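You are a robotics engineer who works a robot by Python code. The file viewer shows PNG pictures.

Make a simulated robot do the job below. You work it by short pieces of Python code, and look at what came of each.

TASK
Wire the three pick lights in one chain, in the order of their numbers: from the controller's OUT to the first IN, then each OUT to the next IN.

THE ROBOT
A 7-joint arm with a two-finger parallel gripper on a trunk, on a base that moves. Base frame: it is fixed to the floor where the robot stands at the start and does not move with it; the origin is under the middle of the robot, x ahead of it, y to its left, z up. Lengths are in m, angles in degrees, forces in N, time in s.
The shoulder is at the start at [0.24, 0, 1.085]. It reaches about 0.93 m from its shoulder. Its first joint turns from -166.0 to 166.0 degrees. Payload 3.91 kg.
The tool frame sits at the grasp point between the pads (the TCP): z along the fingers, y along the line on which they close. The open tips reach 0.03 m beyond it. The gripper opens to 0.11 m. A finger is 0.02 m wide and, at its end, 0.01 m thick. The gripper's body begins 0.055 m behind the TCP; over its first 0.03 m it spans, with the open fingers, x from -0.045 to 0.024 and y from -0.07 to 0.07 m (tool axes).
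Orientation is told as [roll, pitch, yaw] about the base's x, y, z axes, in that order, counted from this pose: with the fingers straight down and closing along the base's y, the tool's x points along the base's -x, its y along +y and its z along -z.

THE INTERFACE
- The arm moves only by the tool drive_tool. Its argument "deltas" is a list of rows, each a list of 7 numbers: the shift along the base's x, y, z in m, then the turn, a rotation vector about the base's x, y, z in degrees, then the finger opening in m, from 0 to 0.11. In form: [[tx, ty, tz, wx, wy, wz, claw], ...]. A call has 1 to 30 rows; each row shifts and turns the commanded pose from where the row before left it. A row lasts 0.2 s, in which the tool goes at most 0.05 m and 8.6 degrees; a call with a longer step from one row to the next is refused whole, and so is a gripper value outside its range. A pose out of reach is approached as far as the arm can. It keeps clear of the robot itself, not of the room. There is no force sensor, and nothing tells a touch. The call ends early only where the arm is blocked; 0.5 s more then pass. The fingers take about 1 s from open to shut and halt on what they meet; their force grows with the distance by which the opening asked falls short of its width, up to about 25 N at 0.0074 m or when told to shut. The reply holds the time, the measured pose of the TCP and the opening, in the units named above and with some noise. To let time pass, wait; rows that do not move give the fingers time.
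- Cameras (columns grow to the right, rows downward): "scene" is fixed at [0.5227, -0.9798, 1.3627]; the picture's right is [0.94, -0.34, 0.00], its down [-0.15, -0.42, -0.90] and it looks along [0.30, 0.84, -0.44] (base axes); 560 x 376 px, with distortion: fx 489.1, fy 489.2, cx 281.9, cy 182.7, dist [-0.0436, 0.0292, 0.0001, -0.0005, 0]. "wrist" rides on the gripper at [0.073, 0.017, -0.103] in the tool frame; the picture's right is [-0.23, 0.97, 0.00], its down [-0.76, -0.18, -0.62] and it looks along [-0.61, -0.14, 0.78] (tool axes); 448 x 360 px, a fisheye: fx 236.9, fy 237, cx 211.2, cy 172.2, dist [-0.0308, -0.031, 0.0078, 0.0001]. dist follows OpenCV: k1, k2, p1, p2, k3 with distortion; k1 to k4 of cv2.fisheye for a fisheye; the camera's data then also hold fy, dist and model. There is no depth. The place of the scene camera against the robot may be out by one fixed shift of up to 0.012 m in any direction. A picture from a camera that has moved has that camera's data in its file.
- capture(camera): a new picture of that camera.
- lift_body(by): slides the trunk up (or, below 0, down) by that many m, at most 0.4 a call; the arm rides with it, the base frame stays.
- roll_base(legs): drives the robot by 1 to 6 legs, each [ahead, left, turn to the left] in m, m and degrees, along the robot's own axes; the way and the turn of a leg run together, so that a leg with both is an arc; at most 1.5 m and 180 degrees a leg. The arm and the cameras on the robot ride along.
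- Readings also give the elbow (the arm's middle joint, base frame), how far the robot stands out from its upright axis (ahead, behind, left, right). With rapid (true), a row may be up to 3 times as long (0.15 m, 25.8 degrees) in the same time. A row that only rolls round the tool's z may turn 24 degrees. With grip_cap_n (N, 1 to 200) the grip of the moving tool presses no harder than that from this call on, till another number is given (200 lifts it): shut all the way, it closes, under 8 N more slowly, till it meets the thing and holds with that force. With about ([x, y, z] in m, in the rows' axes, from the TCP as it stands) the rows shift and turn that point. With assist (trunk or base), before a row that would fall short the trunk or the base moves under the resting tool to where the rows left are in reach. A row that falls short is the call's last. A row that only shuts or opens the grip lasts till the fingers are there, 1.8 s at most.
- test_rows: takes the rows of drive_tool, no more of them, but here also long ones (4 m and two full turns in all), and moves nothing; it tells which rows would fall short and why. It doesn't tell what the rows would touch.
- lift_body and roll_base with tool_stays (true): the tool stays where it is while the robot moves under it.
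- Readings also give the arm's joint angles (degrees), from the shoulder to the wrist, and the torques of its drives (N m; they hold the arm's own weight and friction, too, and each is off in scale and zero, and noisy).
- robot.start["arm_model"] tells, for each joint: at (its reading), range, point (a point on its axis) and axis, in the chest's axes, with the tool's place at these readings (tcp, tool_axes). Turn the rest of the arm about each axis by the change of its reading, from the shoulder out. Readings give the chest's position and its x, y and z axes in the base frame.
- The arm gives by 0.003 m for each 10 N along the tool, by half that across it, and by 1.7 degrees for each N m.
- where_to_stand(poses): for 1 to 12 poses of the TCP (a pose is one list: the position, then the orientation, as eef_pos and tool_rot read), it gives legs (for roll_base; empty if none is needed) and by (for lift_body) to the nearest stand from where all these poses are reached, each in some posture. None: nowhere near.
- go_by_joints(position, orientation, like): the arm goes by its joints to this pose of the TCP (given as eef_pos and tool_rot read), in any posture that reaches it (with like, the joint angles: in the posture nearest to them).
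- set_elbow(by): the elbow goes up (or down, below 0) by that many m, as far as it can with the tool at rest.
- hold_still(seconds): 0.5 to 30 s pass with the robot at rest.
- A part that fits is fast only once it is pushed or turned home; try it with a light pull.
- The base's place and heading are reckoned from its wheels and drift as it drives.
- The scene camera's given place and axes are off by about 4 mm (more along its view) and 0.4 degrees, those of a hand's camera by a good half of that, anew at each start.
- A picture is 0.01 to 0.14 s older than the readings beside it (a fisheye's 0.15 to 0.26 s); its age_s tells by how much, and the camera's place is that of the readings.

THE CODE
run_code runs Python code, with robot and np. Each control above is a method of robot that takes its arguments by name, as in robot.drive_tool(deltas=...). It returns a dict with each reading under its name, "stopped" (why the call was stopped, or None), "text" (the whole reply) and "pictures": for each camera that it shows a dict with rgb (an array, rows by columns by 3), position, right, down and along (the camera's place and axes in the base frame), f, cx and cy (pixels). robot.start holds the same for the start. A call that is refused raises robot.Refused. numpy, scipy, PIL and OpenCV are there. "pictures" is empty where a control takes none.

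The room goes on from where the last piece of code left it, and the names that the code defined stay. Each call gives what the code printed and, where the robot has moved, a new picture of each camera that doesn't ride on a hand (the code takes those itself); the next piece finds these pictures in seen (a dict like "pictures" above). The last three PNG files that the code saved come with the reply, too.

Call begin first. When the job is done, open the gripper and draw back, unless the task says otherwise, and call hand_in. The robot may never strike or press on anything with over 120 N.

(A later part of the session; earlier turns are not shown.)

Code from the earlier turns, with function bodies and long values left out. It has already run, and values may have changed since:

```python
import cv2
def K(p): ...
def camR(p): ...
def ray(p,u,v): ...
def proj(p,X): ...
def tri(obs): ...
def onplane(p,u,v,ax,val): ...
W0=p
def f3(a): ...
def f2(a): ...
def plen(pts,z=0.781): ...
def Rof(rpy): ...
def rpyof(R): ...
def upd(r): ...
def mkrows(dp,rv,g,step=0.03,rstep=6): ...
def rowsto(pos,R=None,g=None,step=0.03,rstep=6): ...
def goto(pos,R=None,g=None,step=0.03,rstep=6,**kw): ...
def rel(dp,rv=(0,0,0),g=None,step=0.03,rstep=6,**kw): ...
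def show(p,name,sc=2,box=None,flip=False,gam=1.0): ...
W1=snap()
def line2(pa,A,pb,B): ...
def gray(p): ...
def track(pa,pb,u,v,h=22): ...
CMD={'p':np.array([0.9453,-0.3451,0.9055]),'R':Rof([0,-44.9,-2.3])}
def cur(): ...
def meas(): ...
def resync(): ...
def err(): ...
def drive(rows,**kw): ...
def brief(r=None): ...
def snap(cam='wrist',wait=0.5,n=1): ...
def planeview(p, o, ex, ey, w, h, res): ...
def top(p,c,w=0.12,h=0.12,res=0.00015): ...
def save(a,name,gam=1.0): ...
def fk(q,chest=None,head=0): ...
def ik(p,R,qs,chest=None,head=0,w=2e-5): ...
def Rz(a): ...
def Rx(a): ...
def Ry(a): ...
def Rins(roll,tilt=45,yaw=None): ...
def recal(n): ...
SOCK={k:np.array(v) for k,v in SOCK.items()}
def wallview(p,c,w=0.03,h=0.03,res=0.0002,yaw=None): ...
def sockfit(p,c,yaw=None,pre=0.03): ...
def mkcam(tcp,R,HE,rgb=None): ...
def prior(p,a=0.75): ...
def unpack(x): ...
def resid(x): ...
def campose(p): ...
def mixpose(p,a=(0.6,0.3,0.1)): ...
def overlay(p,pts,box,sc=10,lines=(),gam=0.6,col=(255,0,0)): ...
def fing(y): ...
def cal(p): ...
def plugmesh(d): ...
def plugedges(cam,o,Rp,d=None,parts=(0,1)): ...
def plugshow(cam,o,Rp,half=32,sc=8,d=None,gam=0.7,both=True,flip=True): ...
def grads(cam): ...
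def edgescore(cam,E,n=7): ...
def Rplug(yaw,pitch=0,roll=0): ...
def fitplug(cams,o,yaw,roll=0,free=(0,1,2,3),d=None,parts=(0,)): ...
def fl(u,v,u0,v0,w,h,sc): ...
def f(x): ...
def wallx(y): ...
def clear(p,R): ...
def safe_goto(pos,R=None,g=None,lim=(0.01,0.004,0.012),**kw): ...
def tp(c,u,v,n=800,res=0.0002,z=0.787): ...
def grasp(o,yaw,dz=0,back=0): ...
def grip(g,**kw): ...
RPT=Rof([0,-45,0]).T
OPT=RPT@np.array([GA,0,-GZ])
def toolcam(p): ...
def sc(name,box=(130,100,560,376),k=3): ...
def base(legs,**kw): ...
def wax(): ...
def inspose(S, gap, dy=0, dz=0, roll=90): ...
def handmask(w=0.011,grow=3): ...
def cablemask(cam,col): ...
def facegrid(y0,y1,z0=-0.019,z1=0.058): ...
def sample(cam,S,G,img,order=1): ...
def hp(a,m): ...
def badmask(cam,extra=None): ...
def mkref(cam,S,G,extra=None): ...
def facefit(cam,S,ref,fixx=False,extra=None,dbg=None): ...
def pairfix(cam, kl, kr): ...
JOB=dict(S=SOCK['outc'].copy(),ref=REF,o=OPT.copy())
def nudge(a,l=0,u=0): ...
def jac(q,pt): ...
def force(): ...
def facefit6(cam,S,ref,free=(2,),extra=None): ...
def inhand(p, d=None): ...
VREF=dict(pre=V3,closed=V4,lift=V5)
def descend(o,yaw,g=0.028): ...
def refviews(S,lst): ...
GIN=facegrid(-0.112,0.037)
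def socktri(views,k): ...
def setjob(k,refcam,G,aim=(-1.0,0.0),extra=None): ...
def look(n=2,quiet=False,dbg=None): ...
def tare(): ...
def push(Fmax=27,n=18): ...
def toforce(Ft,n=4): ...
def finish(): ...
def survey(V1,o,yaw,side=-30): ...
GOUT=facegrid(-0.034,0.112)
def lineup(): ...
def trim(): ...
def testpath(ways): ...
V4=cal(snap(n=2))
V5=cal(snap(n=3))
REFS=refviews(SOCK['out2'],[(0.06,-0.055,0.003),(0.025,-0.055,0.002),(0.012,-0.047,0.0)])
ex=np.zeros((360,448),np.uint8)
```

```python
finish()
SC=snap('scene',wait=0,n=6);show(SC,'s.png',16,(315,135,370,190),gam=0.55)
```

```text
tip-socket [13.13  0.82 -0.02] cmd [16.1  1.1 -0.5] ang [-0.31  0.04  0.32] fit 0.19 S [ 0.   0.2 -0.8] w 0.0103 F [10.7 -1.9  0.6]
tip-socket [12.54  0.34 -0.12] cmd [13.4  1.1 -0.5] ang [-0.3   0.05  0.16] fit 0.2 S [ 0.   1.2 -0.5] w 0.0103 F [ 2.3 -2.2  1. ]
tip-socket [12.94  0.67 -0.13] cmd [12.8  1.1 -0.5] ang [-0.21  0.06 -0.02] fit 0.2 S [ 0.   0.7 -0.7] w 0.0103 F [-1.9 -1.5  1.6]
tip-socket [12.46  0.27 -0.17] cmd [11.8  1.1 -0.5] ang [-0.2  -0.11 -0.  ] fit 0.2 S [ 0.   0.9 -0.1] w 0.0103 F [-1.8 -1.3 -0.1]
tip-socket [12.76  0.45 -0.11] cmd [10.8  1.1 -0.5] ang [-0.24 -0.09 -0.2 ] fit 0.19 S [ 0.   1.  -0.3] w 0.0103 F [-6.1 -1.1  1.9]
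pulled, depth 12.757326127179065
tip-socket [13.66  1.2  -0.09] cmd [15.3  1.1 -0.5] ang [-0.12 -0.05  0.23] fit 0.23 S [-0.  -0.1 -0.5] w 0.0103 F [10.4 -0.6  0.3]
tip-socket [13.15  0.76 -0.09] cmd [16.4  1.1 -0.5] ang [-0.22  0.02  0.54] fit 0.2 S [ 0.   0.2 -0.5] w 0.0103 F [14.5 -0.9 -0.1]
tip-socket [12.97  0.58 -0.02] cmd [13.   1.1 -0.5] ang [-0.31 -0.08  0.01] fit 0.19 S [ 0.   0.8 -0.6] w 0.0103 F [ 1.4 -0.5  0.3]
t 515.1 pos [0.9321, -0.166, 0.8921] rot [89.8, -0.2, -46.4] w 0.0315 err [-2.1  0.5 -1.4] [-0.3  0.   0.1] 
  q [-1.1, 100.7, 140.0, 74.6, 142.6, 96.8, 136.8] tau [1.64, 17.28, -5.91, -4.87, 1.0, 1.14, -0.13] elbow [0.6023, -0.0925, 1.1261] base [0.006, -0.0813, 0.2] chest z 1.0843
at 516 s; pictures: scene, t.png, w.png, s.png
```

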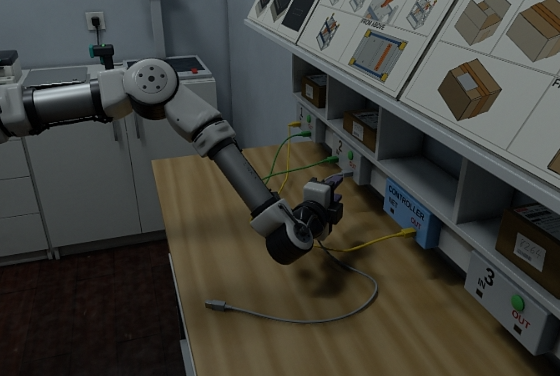

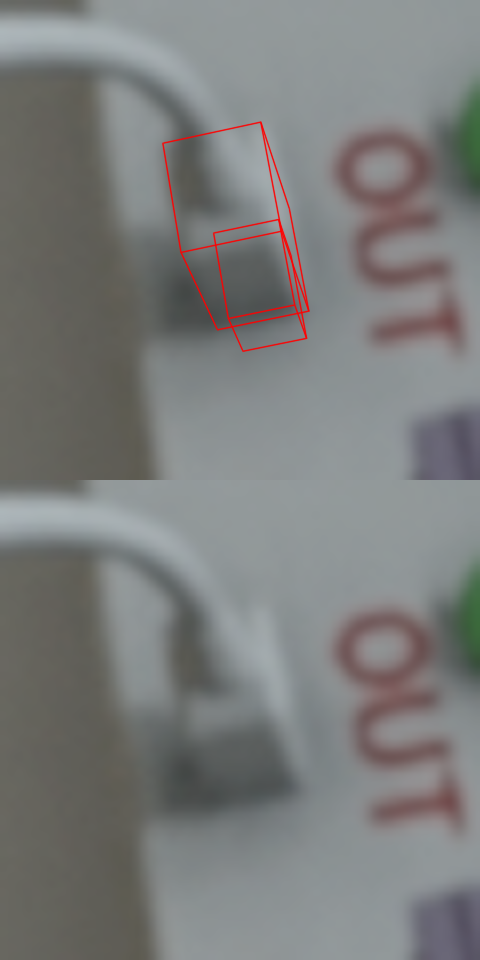

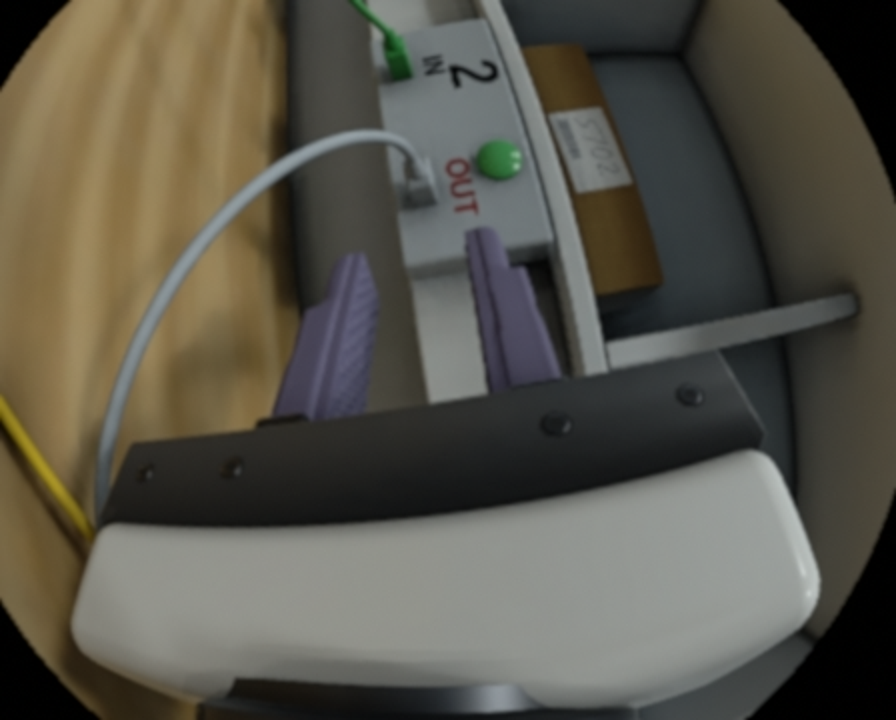

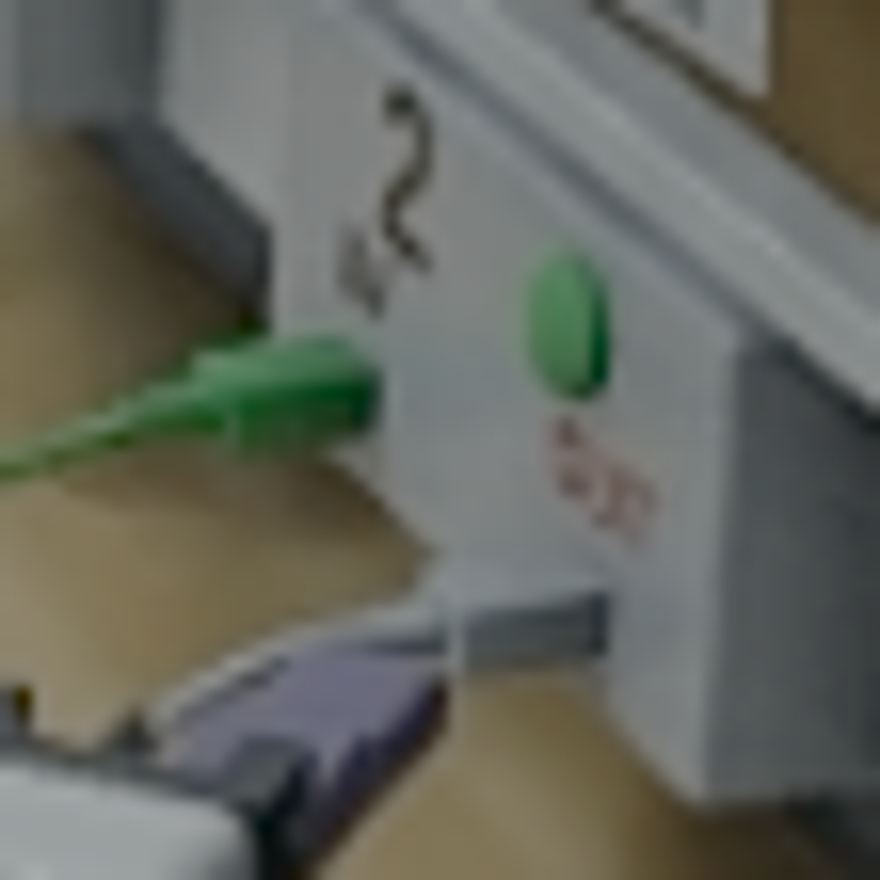

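```python
print('bench corner',onplane(W0,f2(125),f2(375),2,0.78))
for uv in((137,340),(105,372),(45,385)): print('rack foot',onplane(W0,f2(uv[0]),f2(uv[1]),2,0.0))
print('bench far right corner',onplane(W1,f3(200),f3(440),2,0.78),onplane(W1,f3(2),f3(388),2,0.78))
safe_goto([0.92,-0.175,0.97],Rins(90),step=0.015)
safe_goto([0.82,-0.22,0.99],Rins(20),step=0.02)
safe_goto([0.74,-0.30,0.97],[0,-30,-35],g=0.09)
X1=cal(snap(n=2));show(X1,'b.png',2,flip=True)
safe_goto([0.70,-0.29,0.95],[0,-15,40])
safe_goto([0.66,-0.30,0.90],[0,-15,110])
safe_goto([0.645,-0.305,0.853],[0,-15,155]);brief()
V1=cal(snap(n=3));save(top(V1,[0.65,-0.30,0.794],0.16,0.16,0.0002),'a.png',0.8)
```

```text
bench corner [ 0.5622 -0.7187  0.78  ]
rack foot [ 0.9574 -1.4834  0.    ]
rack foot [ 1.054  -1.7518  0.    ]
rack foot [ 1.0422 -2.2274  0.    ]
bench far right corner [ 1.113  -0.7285  0.78  ] [ 0.8567 -0.7422  0.78  ]
t 530.6 pos [0.6452, -0.3027, 0.8533] rot [-0.2, -14.9, 155.1] w 0.0903 err [0.2 2.3 0.3] [ 0.1 -0.2  0. ] 
  q [-20.8, 95.9, 100.1, 101.0, 74.1, 88.0, -52.8] tau [0.98, 12.47, -10.84, -0.91, -0.08, -0.03, -0.12] elbow [0.5915, 0.0124, 1.1173] base [0.006, -0.0813, 0.2] chest z 1.0866
at 531 s; pictures: scene, b.png, a.png
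```

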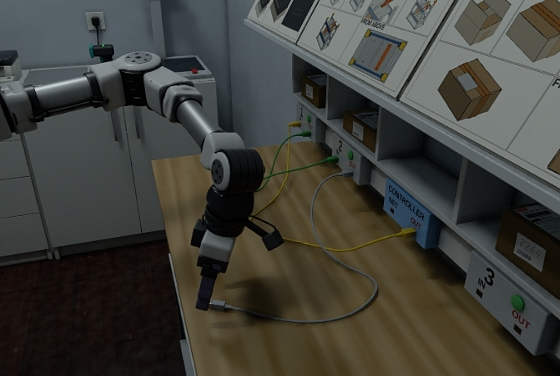

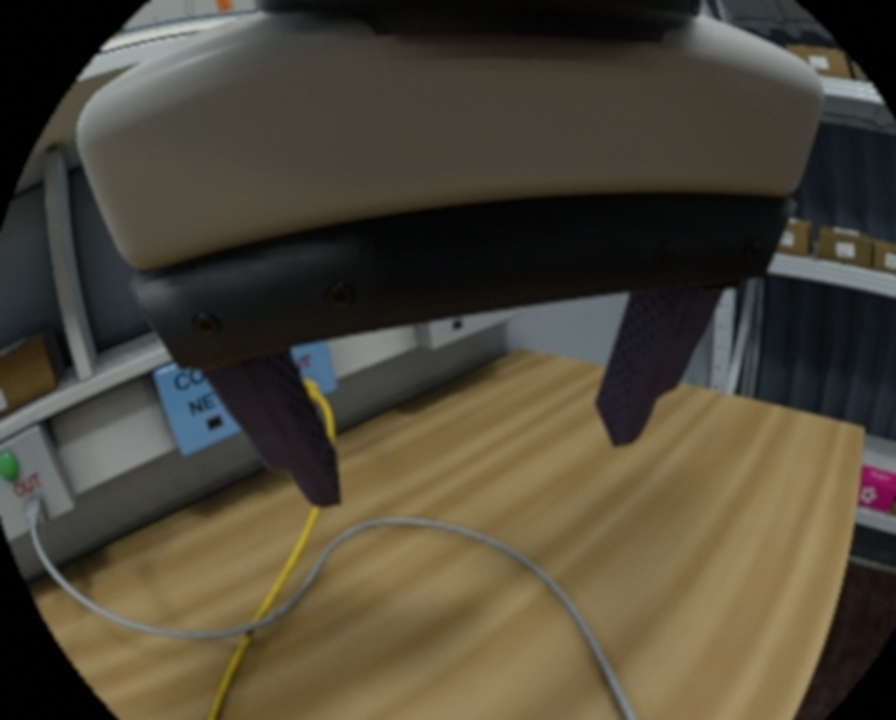

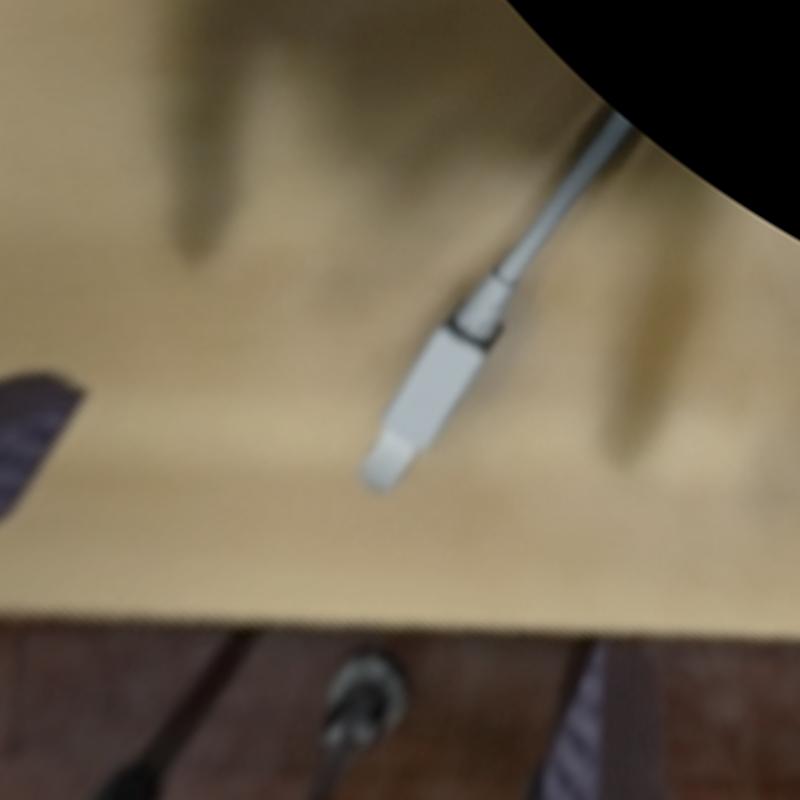

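```python
rB,V2=survey(V1,tp([0.65,-0.30],403,438),149,side=-25)
assert rB[3]==0
oB=np.r_[rB[0][:2],0.787];yB=rB[1]
safe_goto(*grasp(oB,yB,0.025),g=0.028);v=cal(snap());d1=v['tcp']-cur()[0]
goto(*grasp(oB,yB,0.012),step=0.01);v=cal(snap());d2=v['tcp']-cur()[0];print(d1,d2)
CMD['p']=CMD['p']+(d1+d2)/2
goto(*grasp(oB,yB,0.0),step=0.004);brief()
V3=cal(snap(n=3));print('tcp',V3['tcp'],'cmd',cur()[0],'in hand',inhand(V3))
save([plugshow(toolcam(v),OPT,RPT,30,8) for v in (VREF['pre'],V3)],'a.png')
```

```text
one view (array([ 0.643 , -0.3004,  0.787 ]), np.float64(147.186775116144), np.float64(0.0), np.float64(0.0), np.float64(116.67368491525765))
t 533.0 pos [0.6529, -0.3156, 0.8338] rot [0.2, -39.9, 122.2] w 0.0701 err [-0.7  1.7 -0.2] [-0.2  0.1  0.1] 
  q [0.7, 99.4, 116.6, 79.3, 63.6, 104.6, -15.7] tau [1.02, 15.55, -9.35, -2.42, -0.06, 0.75, -0.13] elbow [0.5998, -0.1154, 1.1269] base [0.006, -0.0813, 0.2] chest z 1.0845
side (array([ 0.6426, -0.3002,  0.7865]), np.float64(146.95818423016297), np.float64(0.0), np.float64(0.0), np.float64(236.7944335863372))
flat (array([ 0.6431, -0.2989,  0.7876]), np.float64(147.2598044192648), np.float64(0.0), np.float64(90.0), np.float64(200.85387597709934))
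free (array([ 0.6422, -0.3002,  0.787 ]), np.float64(148.1619568274866), np.float64(-1.8804045927829027), np.float64(-0.7418085501430192), np.float64(240.33519125536512))
[ 0.0002  0.0024 -0.0006] [-0.0001  0.0031  0.0002]
t 537.9 pos [0.6689, -0.3176, 0.8084] rot [-0.1, -44.8, 147.3] w 0.0278 err [ 0.5 -0.6 -1.1] [-0.  -0.2  0.3] 
  q [1.1, 93.1, 117.3, 65.2, 53.7, 106.7, -28.1] tau [1.25, 16.51, -8.58, -2.58, -0.21, 0.78, -0.14] elbow [0.6051, -0.1172, 1.0867] base [0.006, -0.0813, 0.2] chest z 1.0845
tcp [ 0.6685 -0.318   0.8086] cmd [ 0.6684 -0.317   0.8095] in hand (array([ 0.  , -1.35,  0.39]), np.float64(149.4))
at 538 s; pictures: scene, t.png, a.png
```

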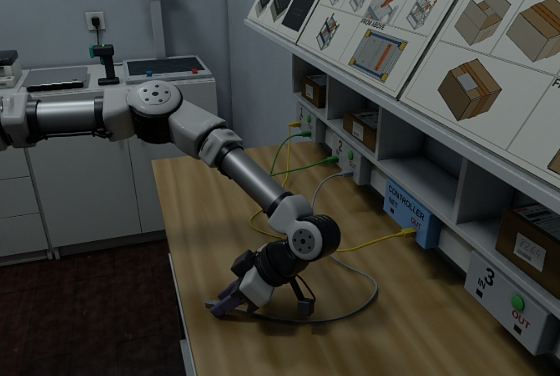

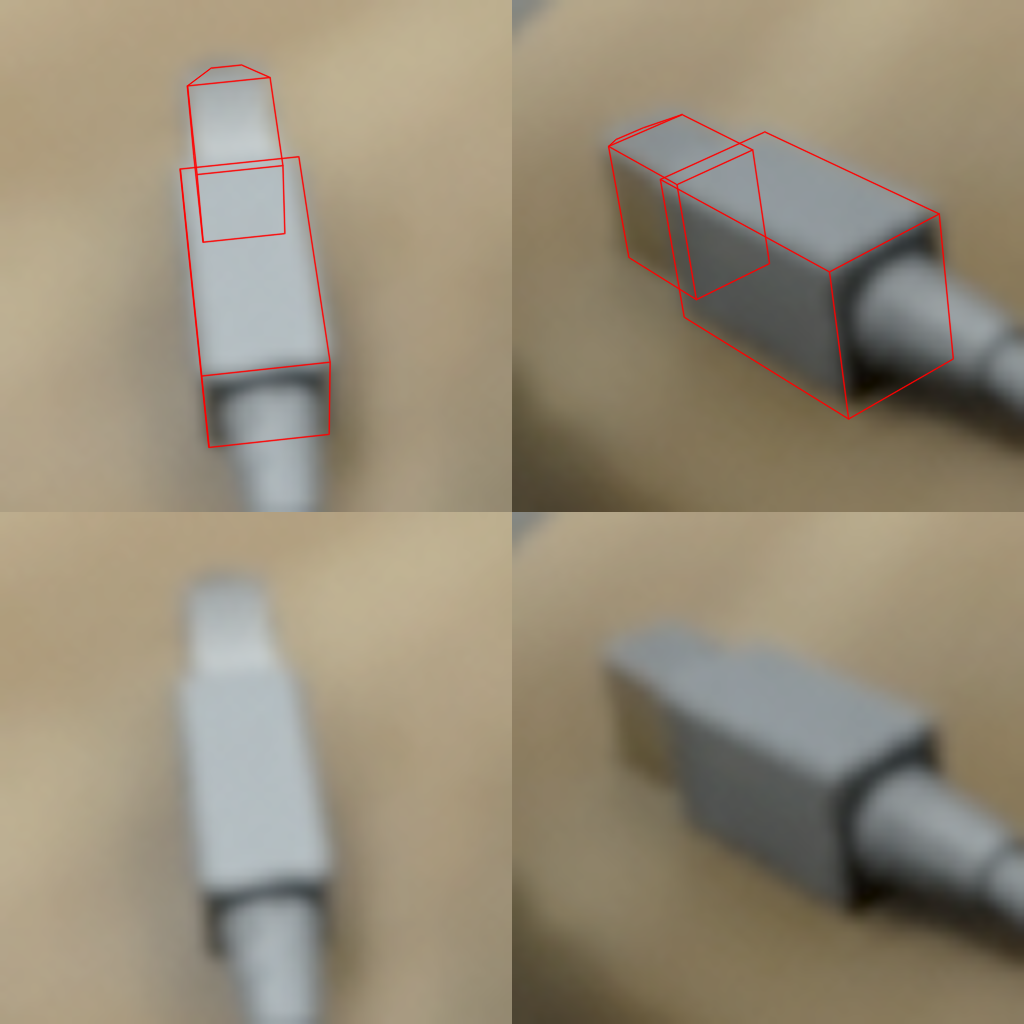

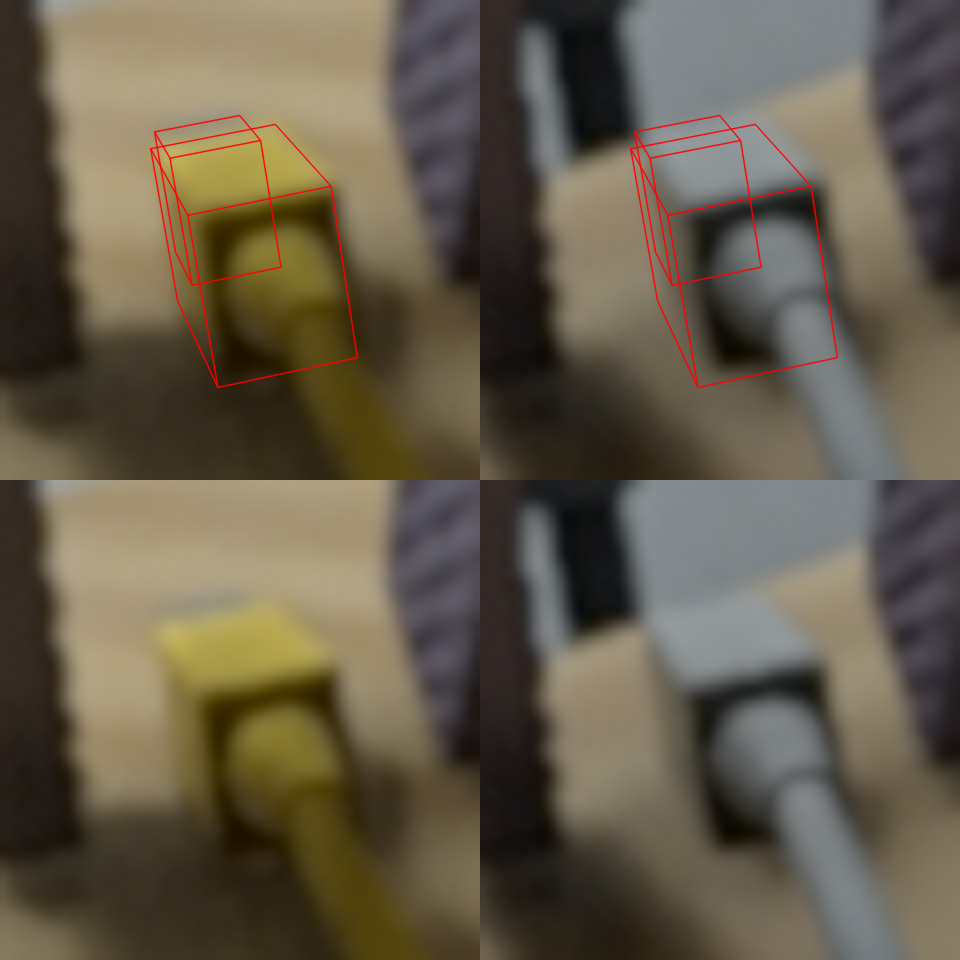

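```python
grip(0.017);grip(0.0);brief();V4=cal(snap(n=2));print(inhand(V4))
rel([0,0,0.04],step=0.01);V5=cal(snap(n=3));print(inhand(V5))
safe_goto([0.69,-0.36,0.96],[0,-30,135],step=0.015)
safe_goto([0.71,-0.40,1.0],[0,-30,90],step=0.015)
base([[0,-0.2,0]],tool_stays=True)
safe_goto([0.74,-0.50,1.0],[0,-40,30],step=0.015)
sc('a.png',(130,60,560,376))
base([[0,-0.2,0]],tool_stays=True)
safe_goto([0.82,-0.56,0.97],Rins(10),step=0.015);brief()
sc('b.png',(130,60,560,376))
```

```text
t 539.6 pos [0.6689, -0.3177, 0.8087] rot [-0.2, -44.8, 147.3] w 0.0107 err [ 0.5 -0.7 -0.8] [ 0.  -0.2  0.2] 
  q [1.1, 93.1, 117.3, 65.3, 53.7, 106.7, -28.1] tau [1.8, 16.5, -8.18, -2.75, -0.32, 0.91, -0.07] elbow [0.6051, -0.1172, 1.0867] base [0.006, -0.0813, 0.2] chest z 1.0845
(array([ 0.  , -1.52,  0.01]), np.float64(85.0))
(array([0.  , 0.07, 0.16]), np.float64(86.1))
base [0.0057, -0.2815, 0.5] None [0.712, -0.3956, 0.9986] [-0.2, -30.0, 90.6]
base [0.007, -0.4847, 0.7] None [0.7375, -0.5023, 1.0007] [0.0, -39.8, 30.5]
t 560.0 pos [0.8204, -0.5606, 0.9713] rot [14.2, -44.4, -11.7] w 0.0107 err [ 0.4 -0.6  1.3] [ 0.1 -0.3 -0.2] 
  q [-44.1, 105.9, 95.4, 116.4, 125.3, 73.2, 103.9] tau [0.82, 12.07, -10.89, -2.43, 1.05, -0.11, -0.17] elbow [0.5188, -0.2598, 1.1763] base [0.007, -0.4844, 0.7] chest z 1.0828
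at 560 s; pictures: scene, a.png, b.png
```

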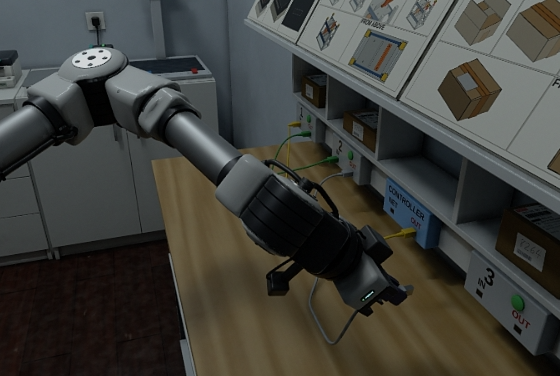

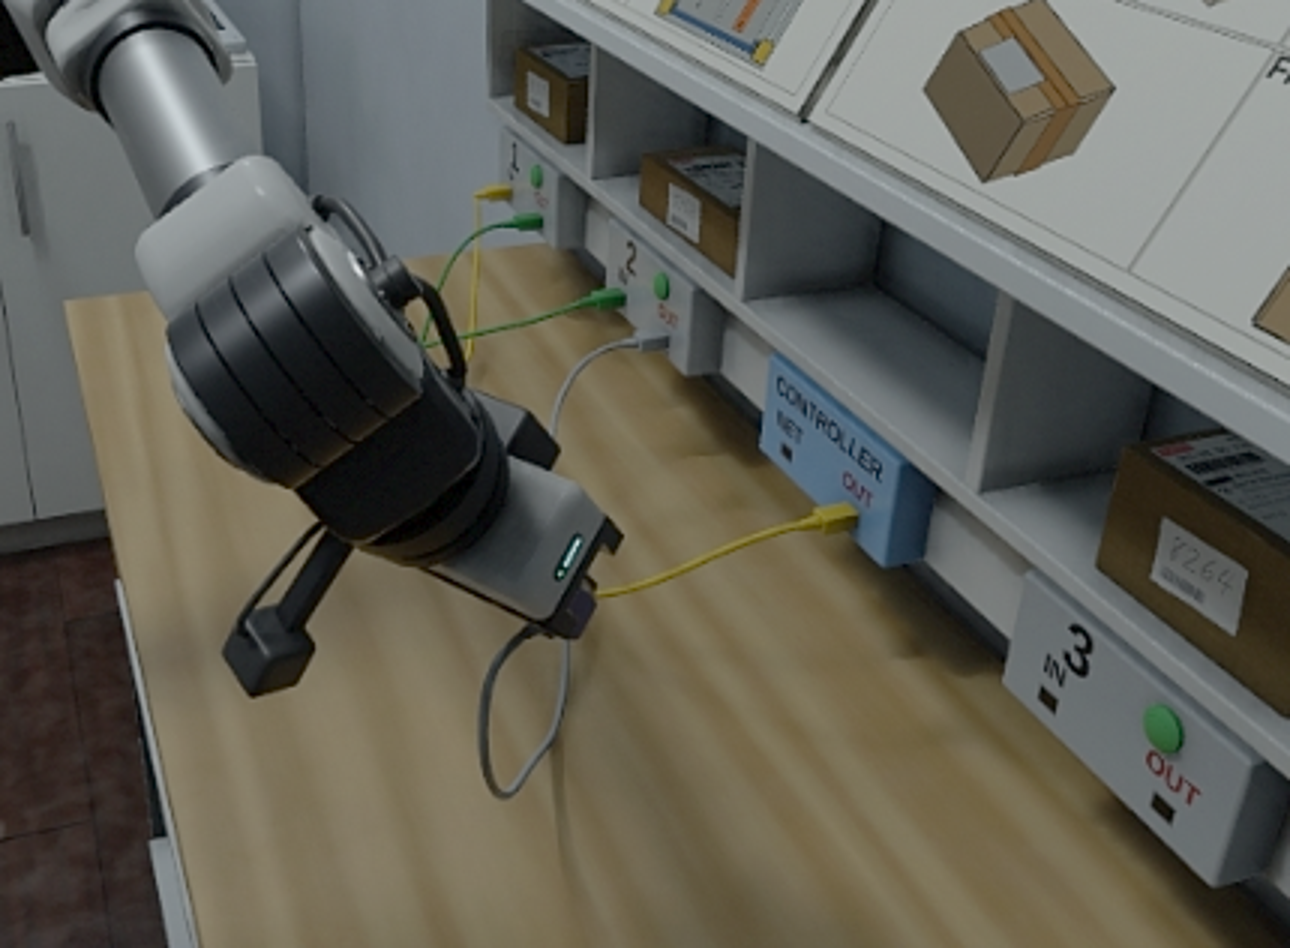

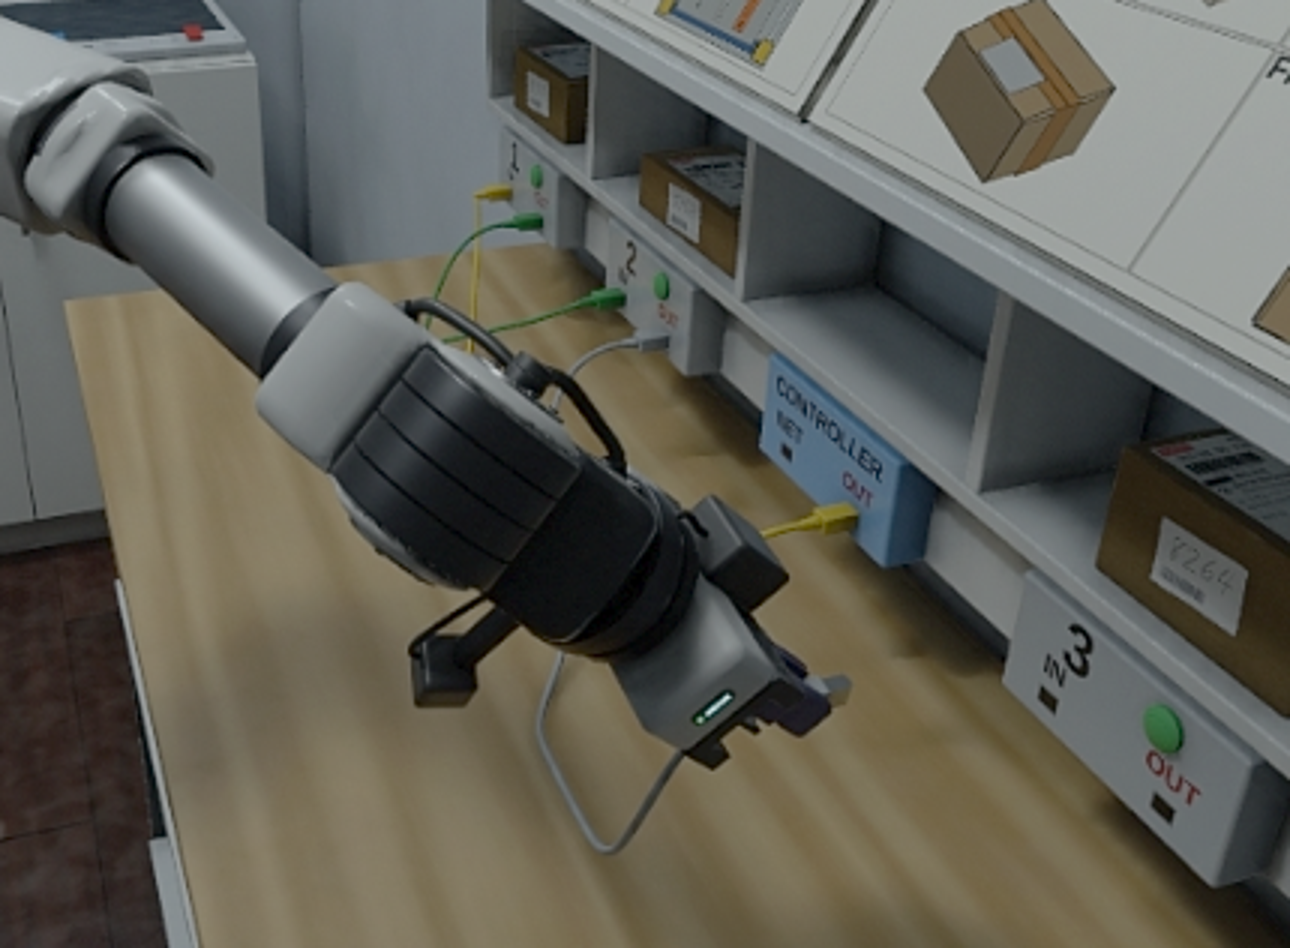

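```python
safe_goto([0.88,-0.59,0.93],Rins(80),step=0.015)
SOCK['in3']=np.array([1.002,-0.537,0.894]);SOCK['out3']=np.array([1.0,-0.617,0.894])
REFS=refviews(SOCK['in3'],[(0.09,-0.07,0.0),(0.06,-0.135,0.0),(0.025,-0.128,0.0),(0.03,-0.075,0.0),(0.015,-0.052,0.0)]);brief()
save(np.concatenate([wallview(c,SOCK['out3']+wax()@[0,0.04,0.02],0.2,0.09,0.0004) for c in REFS],0),'a.png',0.7)
show(REFS[-1],'w.png',2)
save([plugshow(toolcam(v),OPT,RPT,30,8) for v in (V4,V5,REFS[-1])],'t.png')
a=socktri(REFS,'in3');b=socktri(REFS,'out3');print(np.linalg.norm(a-b),np.degrees(np.arctan2(a[0]-b[0],a[1]-b[1])))
print(pairfix(REFS[1],'in3','out3'),pairfix(REFS[2],'in3','out3'))
```

```text
t 570.9 pos [0.9379, -0.6114, 0.8936] rot [90.1, 0.1, -46.5] w 0.0107 err [-2.6 -1.5 -0.4] [ 0.1 -0.   0. ] 
  q [4.6, 97.6, 138.8, 67.8, 141.8, 97.7, 139.9] tau [1.33, 17.83, -5.6, -4.86, 1.13, 1.04, -0.13] elbow [0.6017, -0.5274, 1.1092] base [0.007, -0.4844, 0.7] chest z 1.0881
  in3 0 [ 1.0019 -0.5411  0.8935] [216.2 104.8] 0.024
  in3 1 [ 1.0019 -0.5403  0.893 ] [201.8  49.6] 0.017
  in3 2 [ 1.0019 -0.5407  0.8934] [198.   36.7] 0.017
  in3 3 [ 1.0019 -0.5405  0.8934] [207.5  77.9] 0.019
  in3 4 [ 1.0019 -0.5406  0.8928] [208.2  91.4] 0.025
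in3 [ 1.0007 -0.5413  0.8933] [0.0003, 0.0002, 0.0003, 0.0003, 0.0004]
  out3 1 [ 0.9999 -0.6204  0.8929] [212.8 108.1] 0.047
  out3 2 [ 0.9999 -0.6209  0.8934] [210.1 101.9] 0.022
out3 [ 1.0195 -0.6128  0.8913] [0.0002, 0.0002]
0.07387314102331623 -14.744401898313402
True True [ 1.0019 -0.5403  0.893 ] [ 0.9999 -0.6204  0.8929] spacing 0.08007966708071289
True True [ 1.0019 -0.5407  0.8934] [ 0.9999 -0.6209  0.8934] spacing 0.08027583324512096
(array([ 1.0017, -0.5405,  0.893 ]), array([ 0.9997, -0.6204,  0.8929])) (array([ 1.0012, -0.5413,  0.8934]), array([ 0.9992, -0.6212,  0.8935]))
at 571 s; pictures: scene, a.png, w.png, t.png
```

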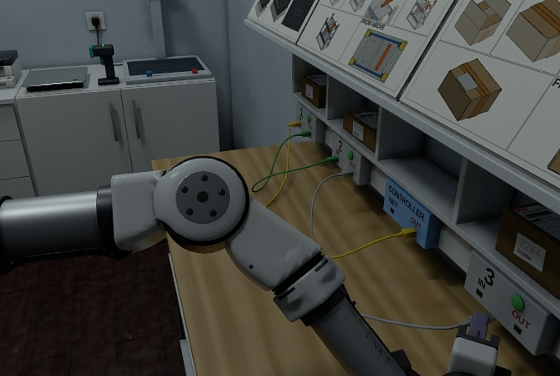

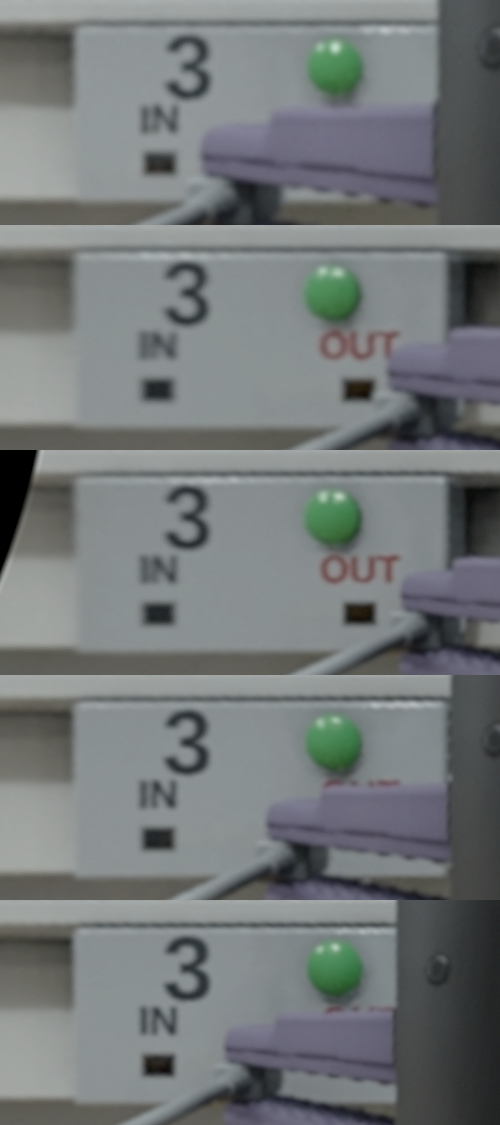

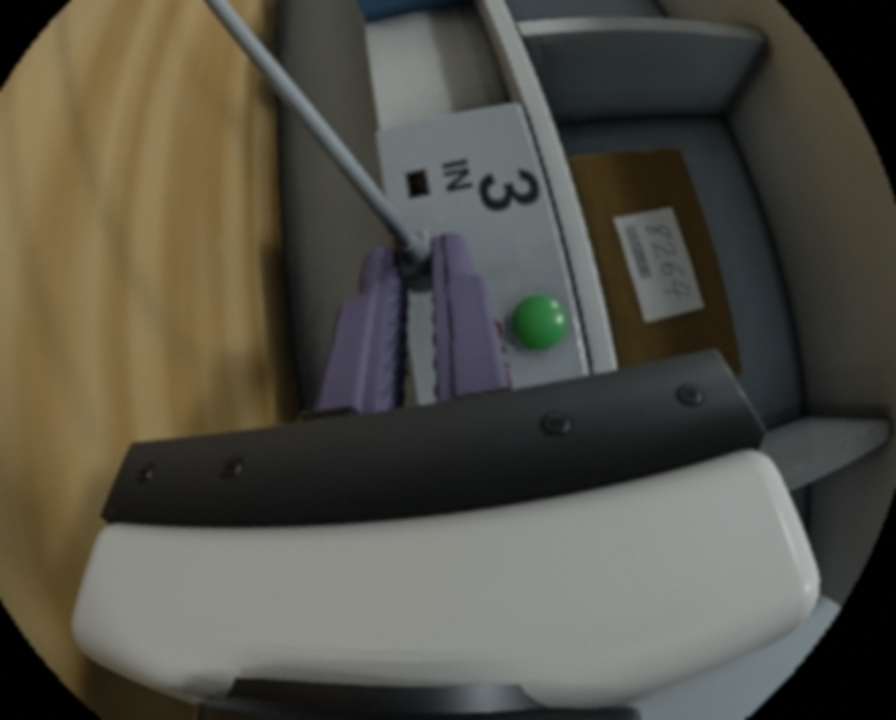

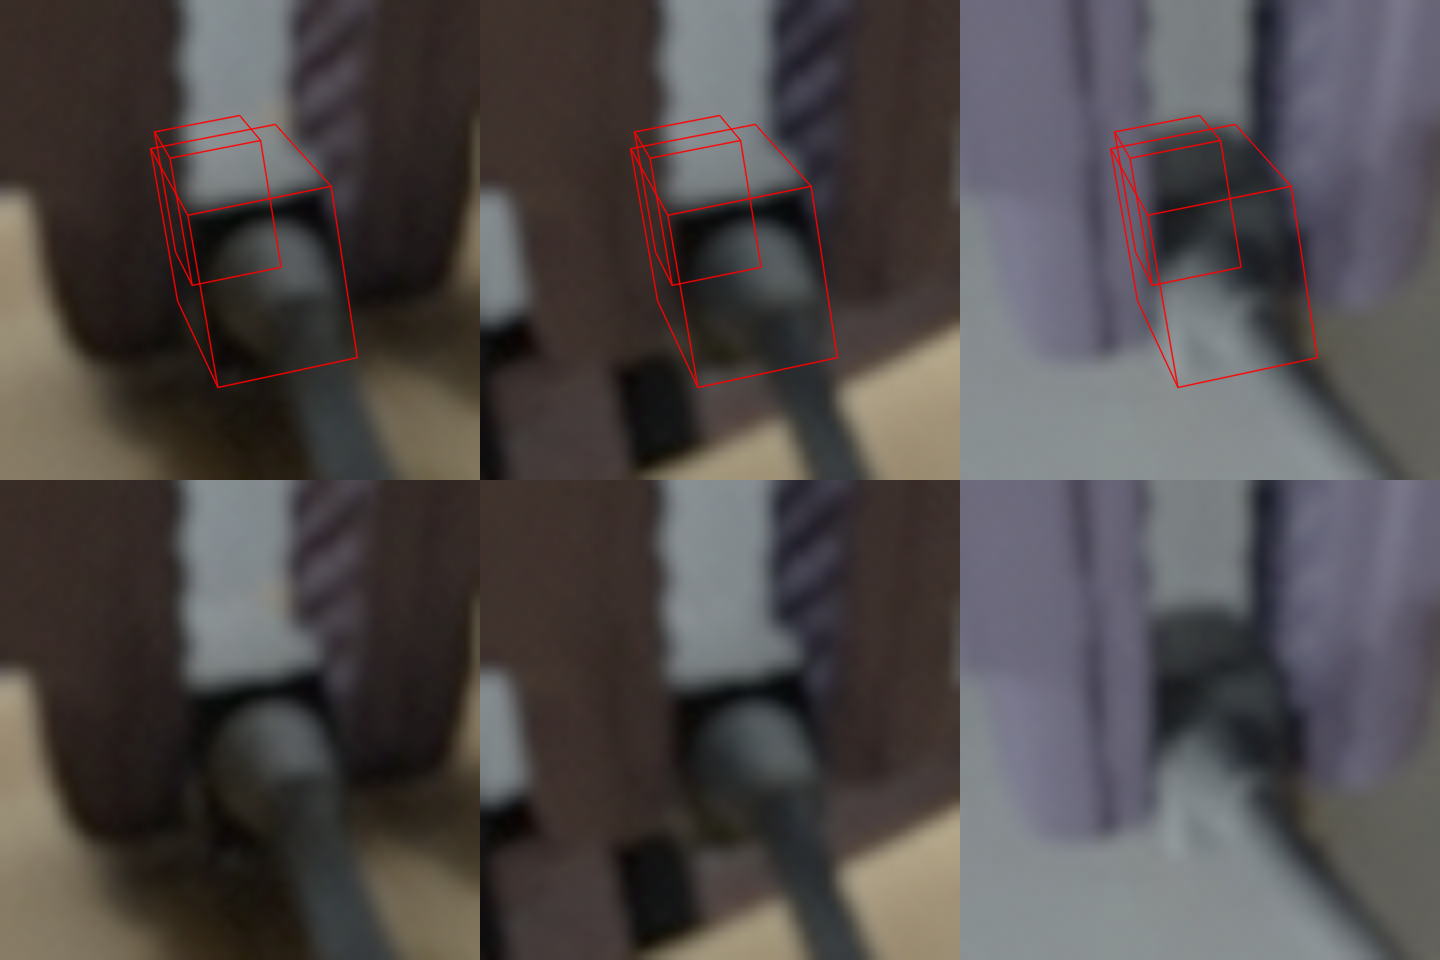

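```python
SOCK['in3']=np.array([1.0012,-0.541,0.8933])
ex=np.zeros((360,448),np.uint8);cv2.line(ex,(205,120),(110,0),1,26)
recal(6)
setjob('in3',REFS[-1],GIN,aim=(0.1,0.0),extra=ex);lineup();trim()
assert np.abs(JOB['e'][1:]-JOB['aim']).max()<1.1
print(push(25))
save([plugshow(toolcam(v),OPT,RPT,30,8) for v in (REFS[-1],JOB['cam'])],'t.png')
```

```text
recal [-0.7627  0.2202  0.35    0.1618  0.06    0.0749]
tip-socket [-8.92 -0.13 -1.75] cmd [-9.   0.1 -0. ] ang [0.04 0.11 0.21] fit 0.2 S [ 0.   0.4 -0.2] w 0.0106 F [0. 0. 0.]
tip-socket [-6.87  0.04  0.6 ] cmd [-7.3  0.3  1.8] ang [0.1  0.16 0.19] fit 0.18 S [0.  0.5 0.7] w 0.0106 F [0. 0. 0.]
tip-socket [-4.79  0.38  0.52] cmd [-5.6  0.4  1.5] ang [0.13 0.09 0.1 ] fit 0.18 S [0.  0.2 0.2] w 0.0106 F [0. 0. 0.]
tip-socket [-3.67  0.03  0.46] cmd [-4.8  0.3  1.3] ang [0.12 0.01 0.13] fit 0.18 S [-0.  -0.4  0.5] w 0.0106 F [0. 0. 0.]
tip-socket [-1.52  0.88  0.58] cmd [-2.8  0.3  1.3] ang [0.05 0.09 0.1 ] fit 0.18 S [-0.  -0.2  0.1] w 0.0106 F [0.4 0.5 0.2]
tip-socket [-0.69 -0.05  0.06] cmd [-0.8  0.3  1.3] ang [0.08 0.17 0.18] fit 0.2 S [ 0.   0.  -0.3] w 0.0106 F [1.2 0.4 1.4]
tip-socket [ 0.9  -0.11  0.13] cmd [1.2 0.3 1.1] ang [0.08 0.05 0.07] fit 0.2 S [-0.  -0.1  0.3] w 0.0106 F [3.2 1.1 0.5]
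tip-socket [ 2.85 -0.13  0.1 ] cmd [3.2 0.3 1.1] ang [0.08 0.11 0.11] fit 0.21 S [0.  0.1 0.6] w 0.0106 F [3.9 1.8 0.2]
tip-socket [5.08 0.12 0.23] cmd [5.2 0.1 1.1] ang [0.12 0.09 0.23] fit 0.21 S [-0.  -0.5  0.3] w 0.0106 F [ 5.8  1.6 -0. ]
tip-socket [ 5.2  -0.09  0.08] cmd [ 7.2 -0.1  1.1] ang [0.09 0.09 0.36] fit 0.21 S [0.  0.3 0.7] w 0.0106 F [ 9.7  1.5 -0.6]
tip-socket [7.4  0.23 0.3 ] cmd [ 9.2 -0.3  1.1] ang [0.11 0.09 0.62] fit 0.22 S [-0.  -0.3  0.1] w 0.0106 F [13.9  0.9 -1.5]
tip-socket [ 8.87 -0.16  0.06] cmd [11.2 -0.3  1.1] ang [0.11 0.03 0.53] fit 0.22 S [-0.  -0.2  0.3] w 0.0106 F [12.2  0.7 -0.9]
tip-socket [10.86 -0.11  0.12] cmd [13.2 -0.3  1.1] ang [0.03 0.09 0.64] fit 0.22 S [ 0.   0.1 -0.1] w 0.0106 F [14.5  0.4 -1.1]
tip-socket [11.51  0.05  0.23] cmd [15.2 -0.3  1.1] ang [0.05 0.09 0.83] fit 0.24 S [-0.  -0.4 -0.5] w 0.0106 F [20.3 -0.4 -1.7]
tip-socket [11.13 -0.01  0.16] cmd [16.7 -0.3  1.1] ang [0.14 0.14 0.92] fit 0.23 S [-0.  -0.2 -0.6] w 0.0106 F [24.4 -0.4 -2.3]
tip-socket [10.96 -0.08  0.12] cmd [18.2 -0.3  1.1] ang [0.1  0.15 1.11] fit 0.23 S [ 0.   0.1 -0.1] w 0.0106 F [28.3 -0.6 -2.4]
True
at 591 s; pictures: scene, d.png, t.png
```

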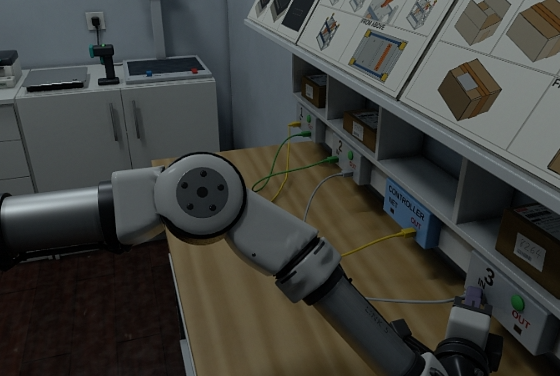

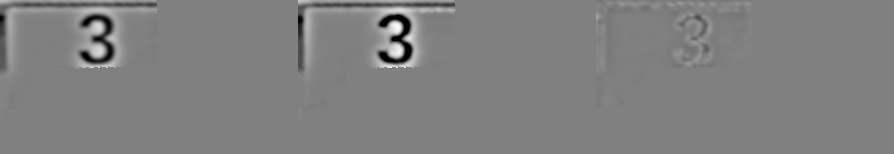

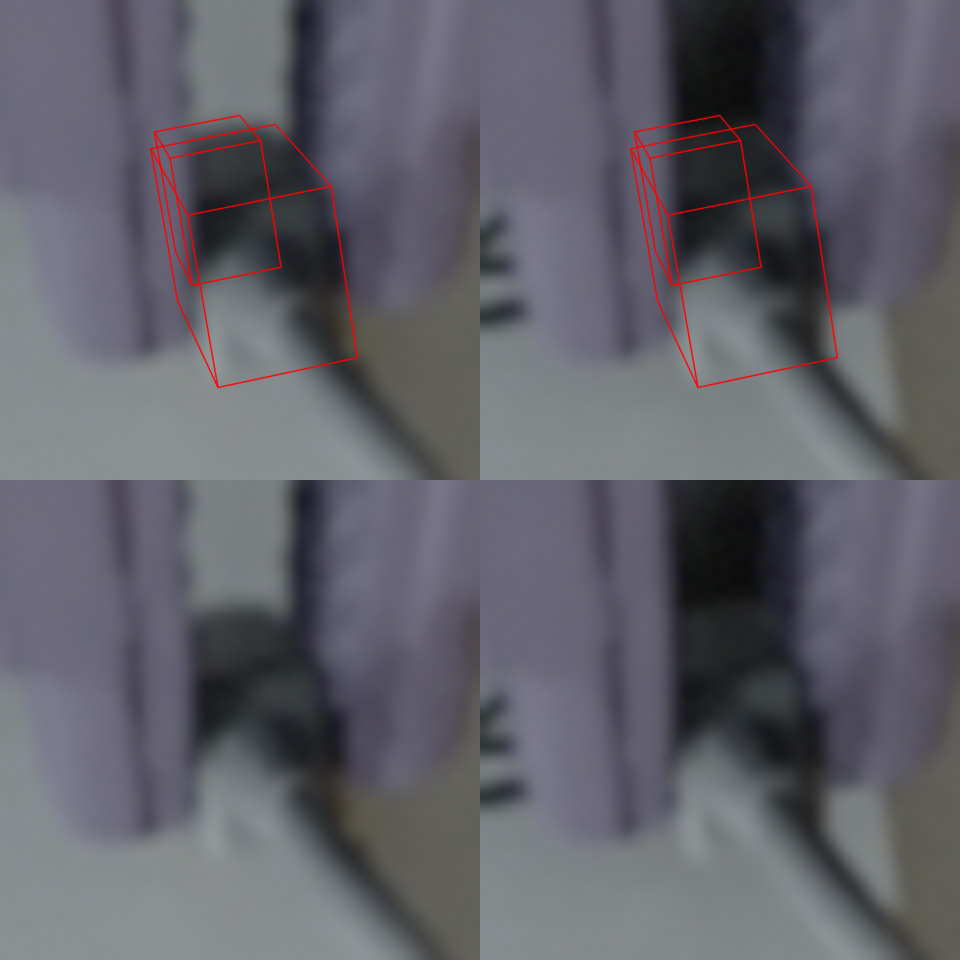

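```python
finish()
SC=snap('scene',wait=0,n=6);show(SC,'s.png',14,(445,260,510,325),gam=0.55)
```

```text
tip-socket [11.27 -0.02  0.16] cmd [13.7 -0.3  1.1] ang [-0.23 -0.06  0.4 ] fit 0.22 S [-0.  -0.5  0. ] w 0.0106 F [13.2 -0.1 -2.9]
tip-socket [10.46 -0.2   0.04] cmd [10.4 -0.3  1.1] ang [-0.3   0.14 -0.03] fit 0.21 S [-0.  -0.4 -0.4] w 0.0106 F [ 1.1  0.6 -0.4]
tip-socket [10.64 -0.15  0.07] cmd [ 8.6 -0.3  1.1] ang [-0.3   0.16 -0.1 ] fit 0.21 S [-0.  -0.4  0.3] w 0.0106 F [-3.5 -0.2  0.5]
tip-socket [10.71 -0.14  0.09] cmd [ 8.  -0.3  1.1] ang [-0.27  0.18 -0.33] fit 0.21 S [-0.  -0.5  0.3] w 0.0106 F [-6.8  0.5  1.1]
pulled, depth 10.708027117713474
tip-socket [10.89 -0.17  0.09] cmd [12.5 -0.3  1.1] ang [-0.33  0.02  0.06] fit 0.22 S [-0.  -0.1  0.4] w 0.0106 F [ 5.6  0.8 -2.2]
tip-socket [11.96  0.14  0.28] cmd [14.8 -0.3  1.1] ang [-0.32  0.11  0.44] fit 0.23 S [-0.  -0.4  0.6] w 0.0106 F [16.7  0.2 -1.5]
tip-socket [10.71 -0.16  0.07] cmd [10.9 -0.3  1.1] ang [-0.32  0.18  0.08] fit 0.22 S [-0.  -0.3  0.5] w 0.0106 F [ 5.2  0.6 -0.7]
tip-socket [10.64 -0.18  0.06] cmd [ 9.9 -0.3  1.1] ang [-0.32  0.18  0.1 ] fit 0.21 S [-0.  -0.3  0.5] w 0.0106 F [ 4.4 -0.2 -0.6]
tip-socket [10.59 -0.22  0.05] cmd [ 9.  -0.3  1.1] ang [-0.35  0.15 -0.22] fit 0.21 S [-0.  -0.3  0.6] w 0.0106 F [-2.9  0.6  0.3]
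tip-socket [10.52 -0.18  0.02] cmd [10.  -0.3  1.1] ang [-0.22 -0.04 -0.03] fit 0.22 S [-0.  -0.1  0.3] w 0.0106 F [ 0.4  0.6 -2.9]
t 605.3 pos [0.9209, -0.6133, 0.8929] rot [89.8, -0.1, -46.7] w 0.0315 err [ 1.6  0.8 -1.5] [-0.2  0.1 -0.2] 
  q [3.9, 99.3, 138.8, 72.8, 140.9, 100.1, 137.6] tau [1.8, 18.19, -6.55, -4.68, 1.0, 1.13, -0.08] elbow [0.6045, -0.524, 1.12] base [0.007, -0.4845, 0.7] chest z 1.0873
at 606 s; pictures: scene, t.png, w.png, s.png
```

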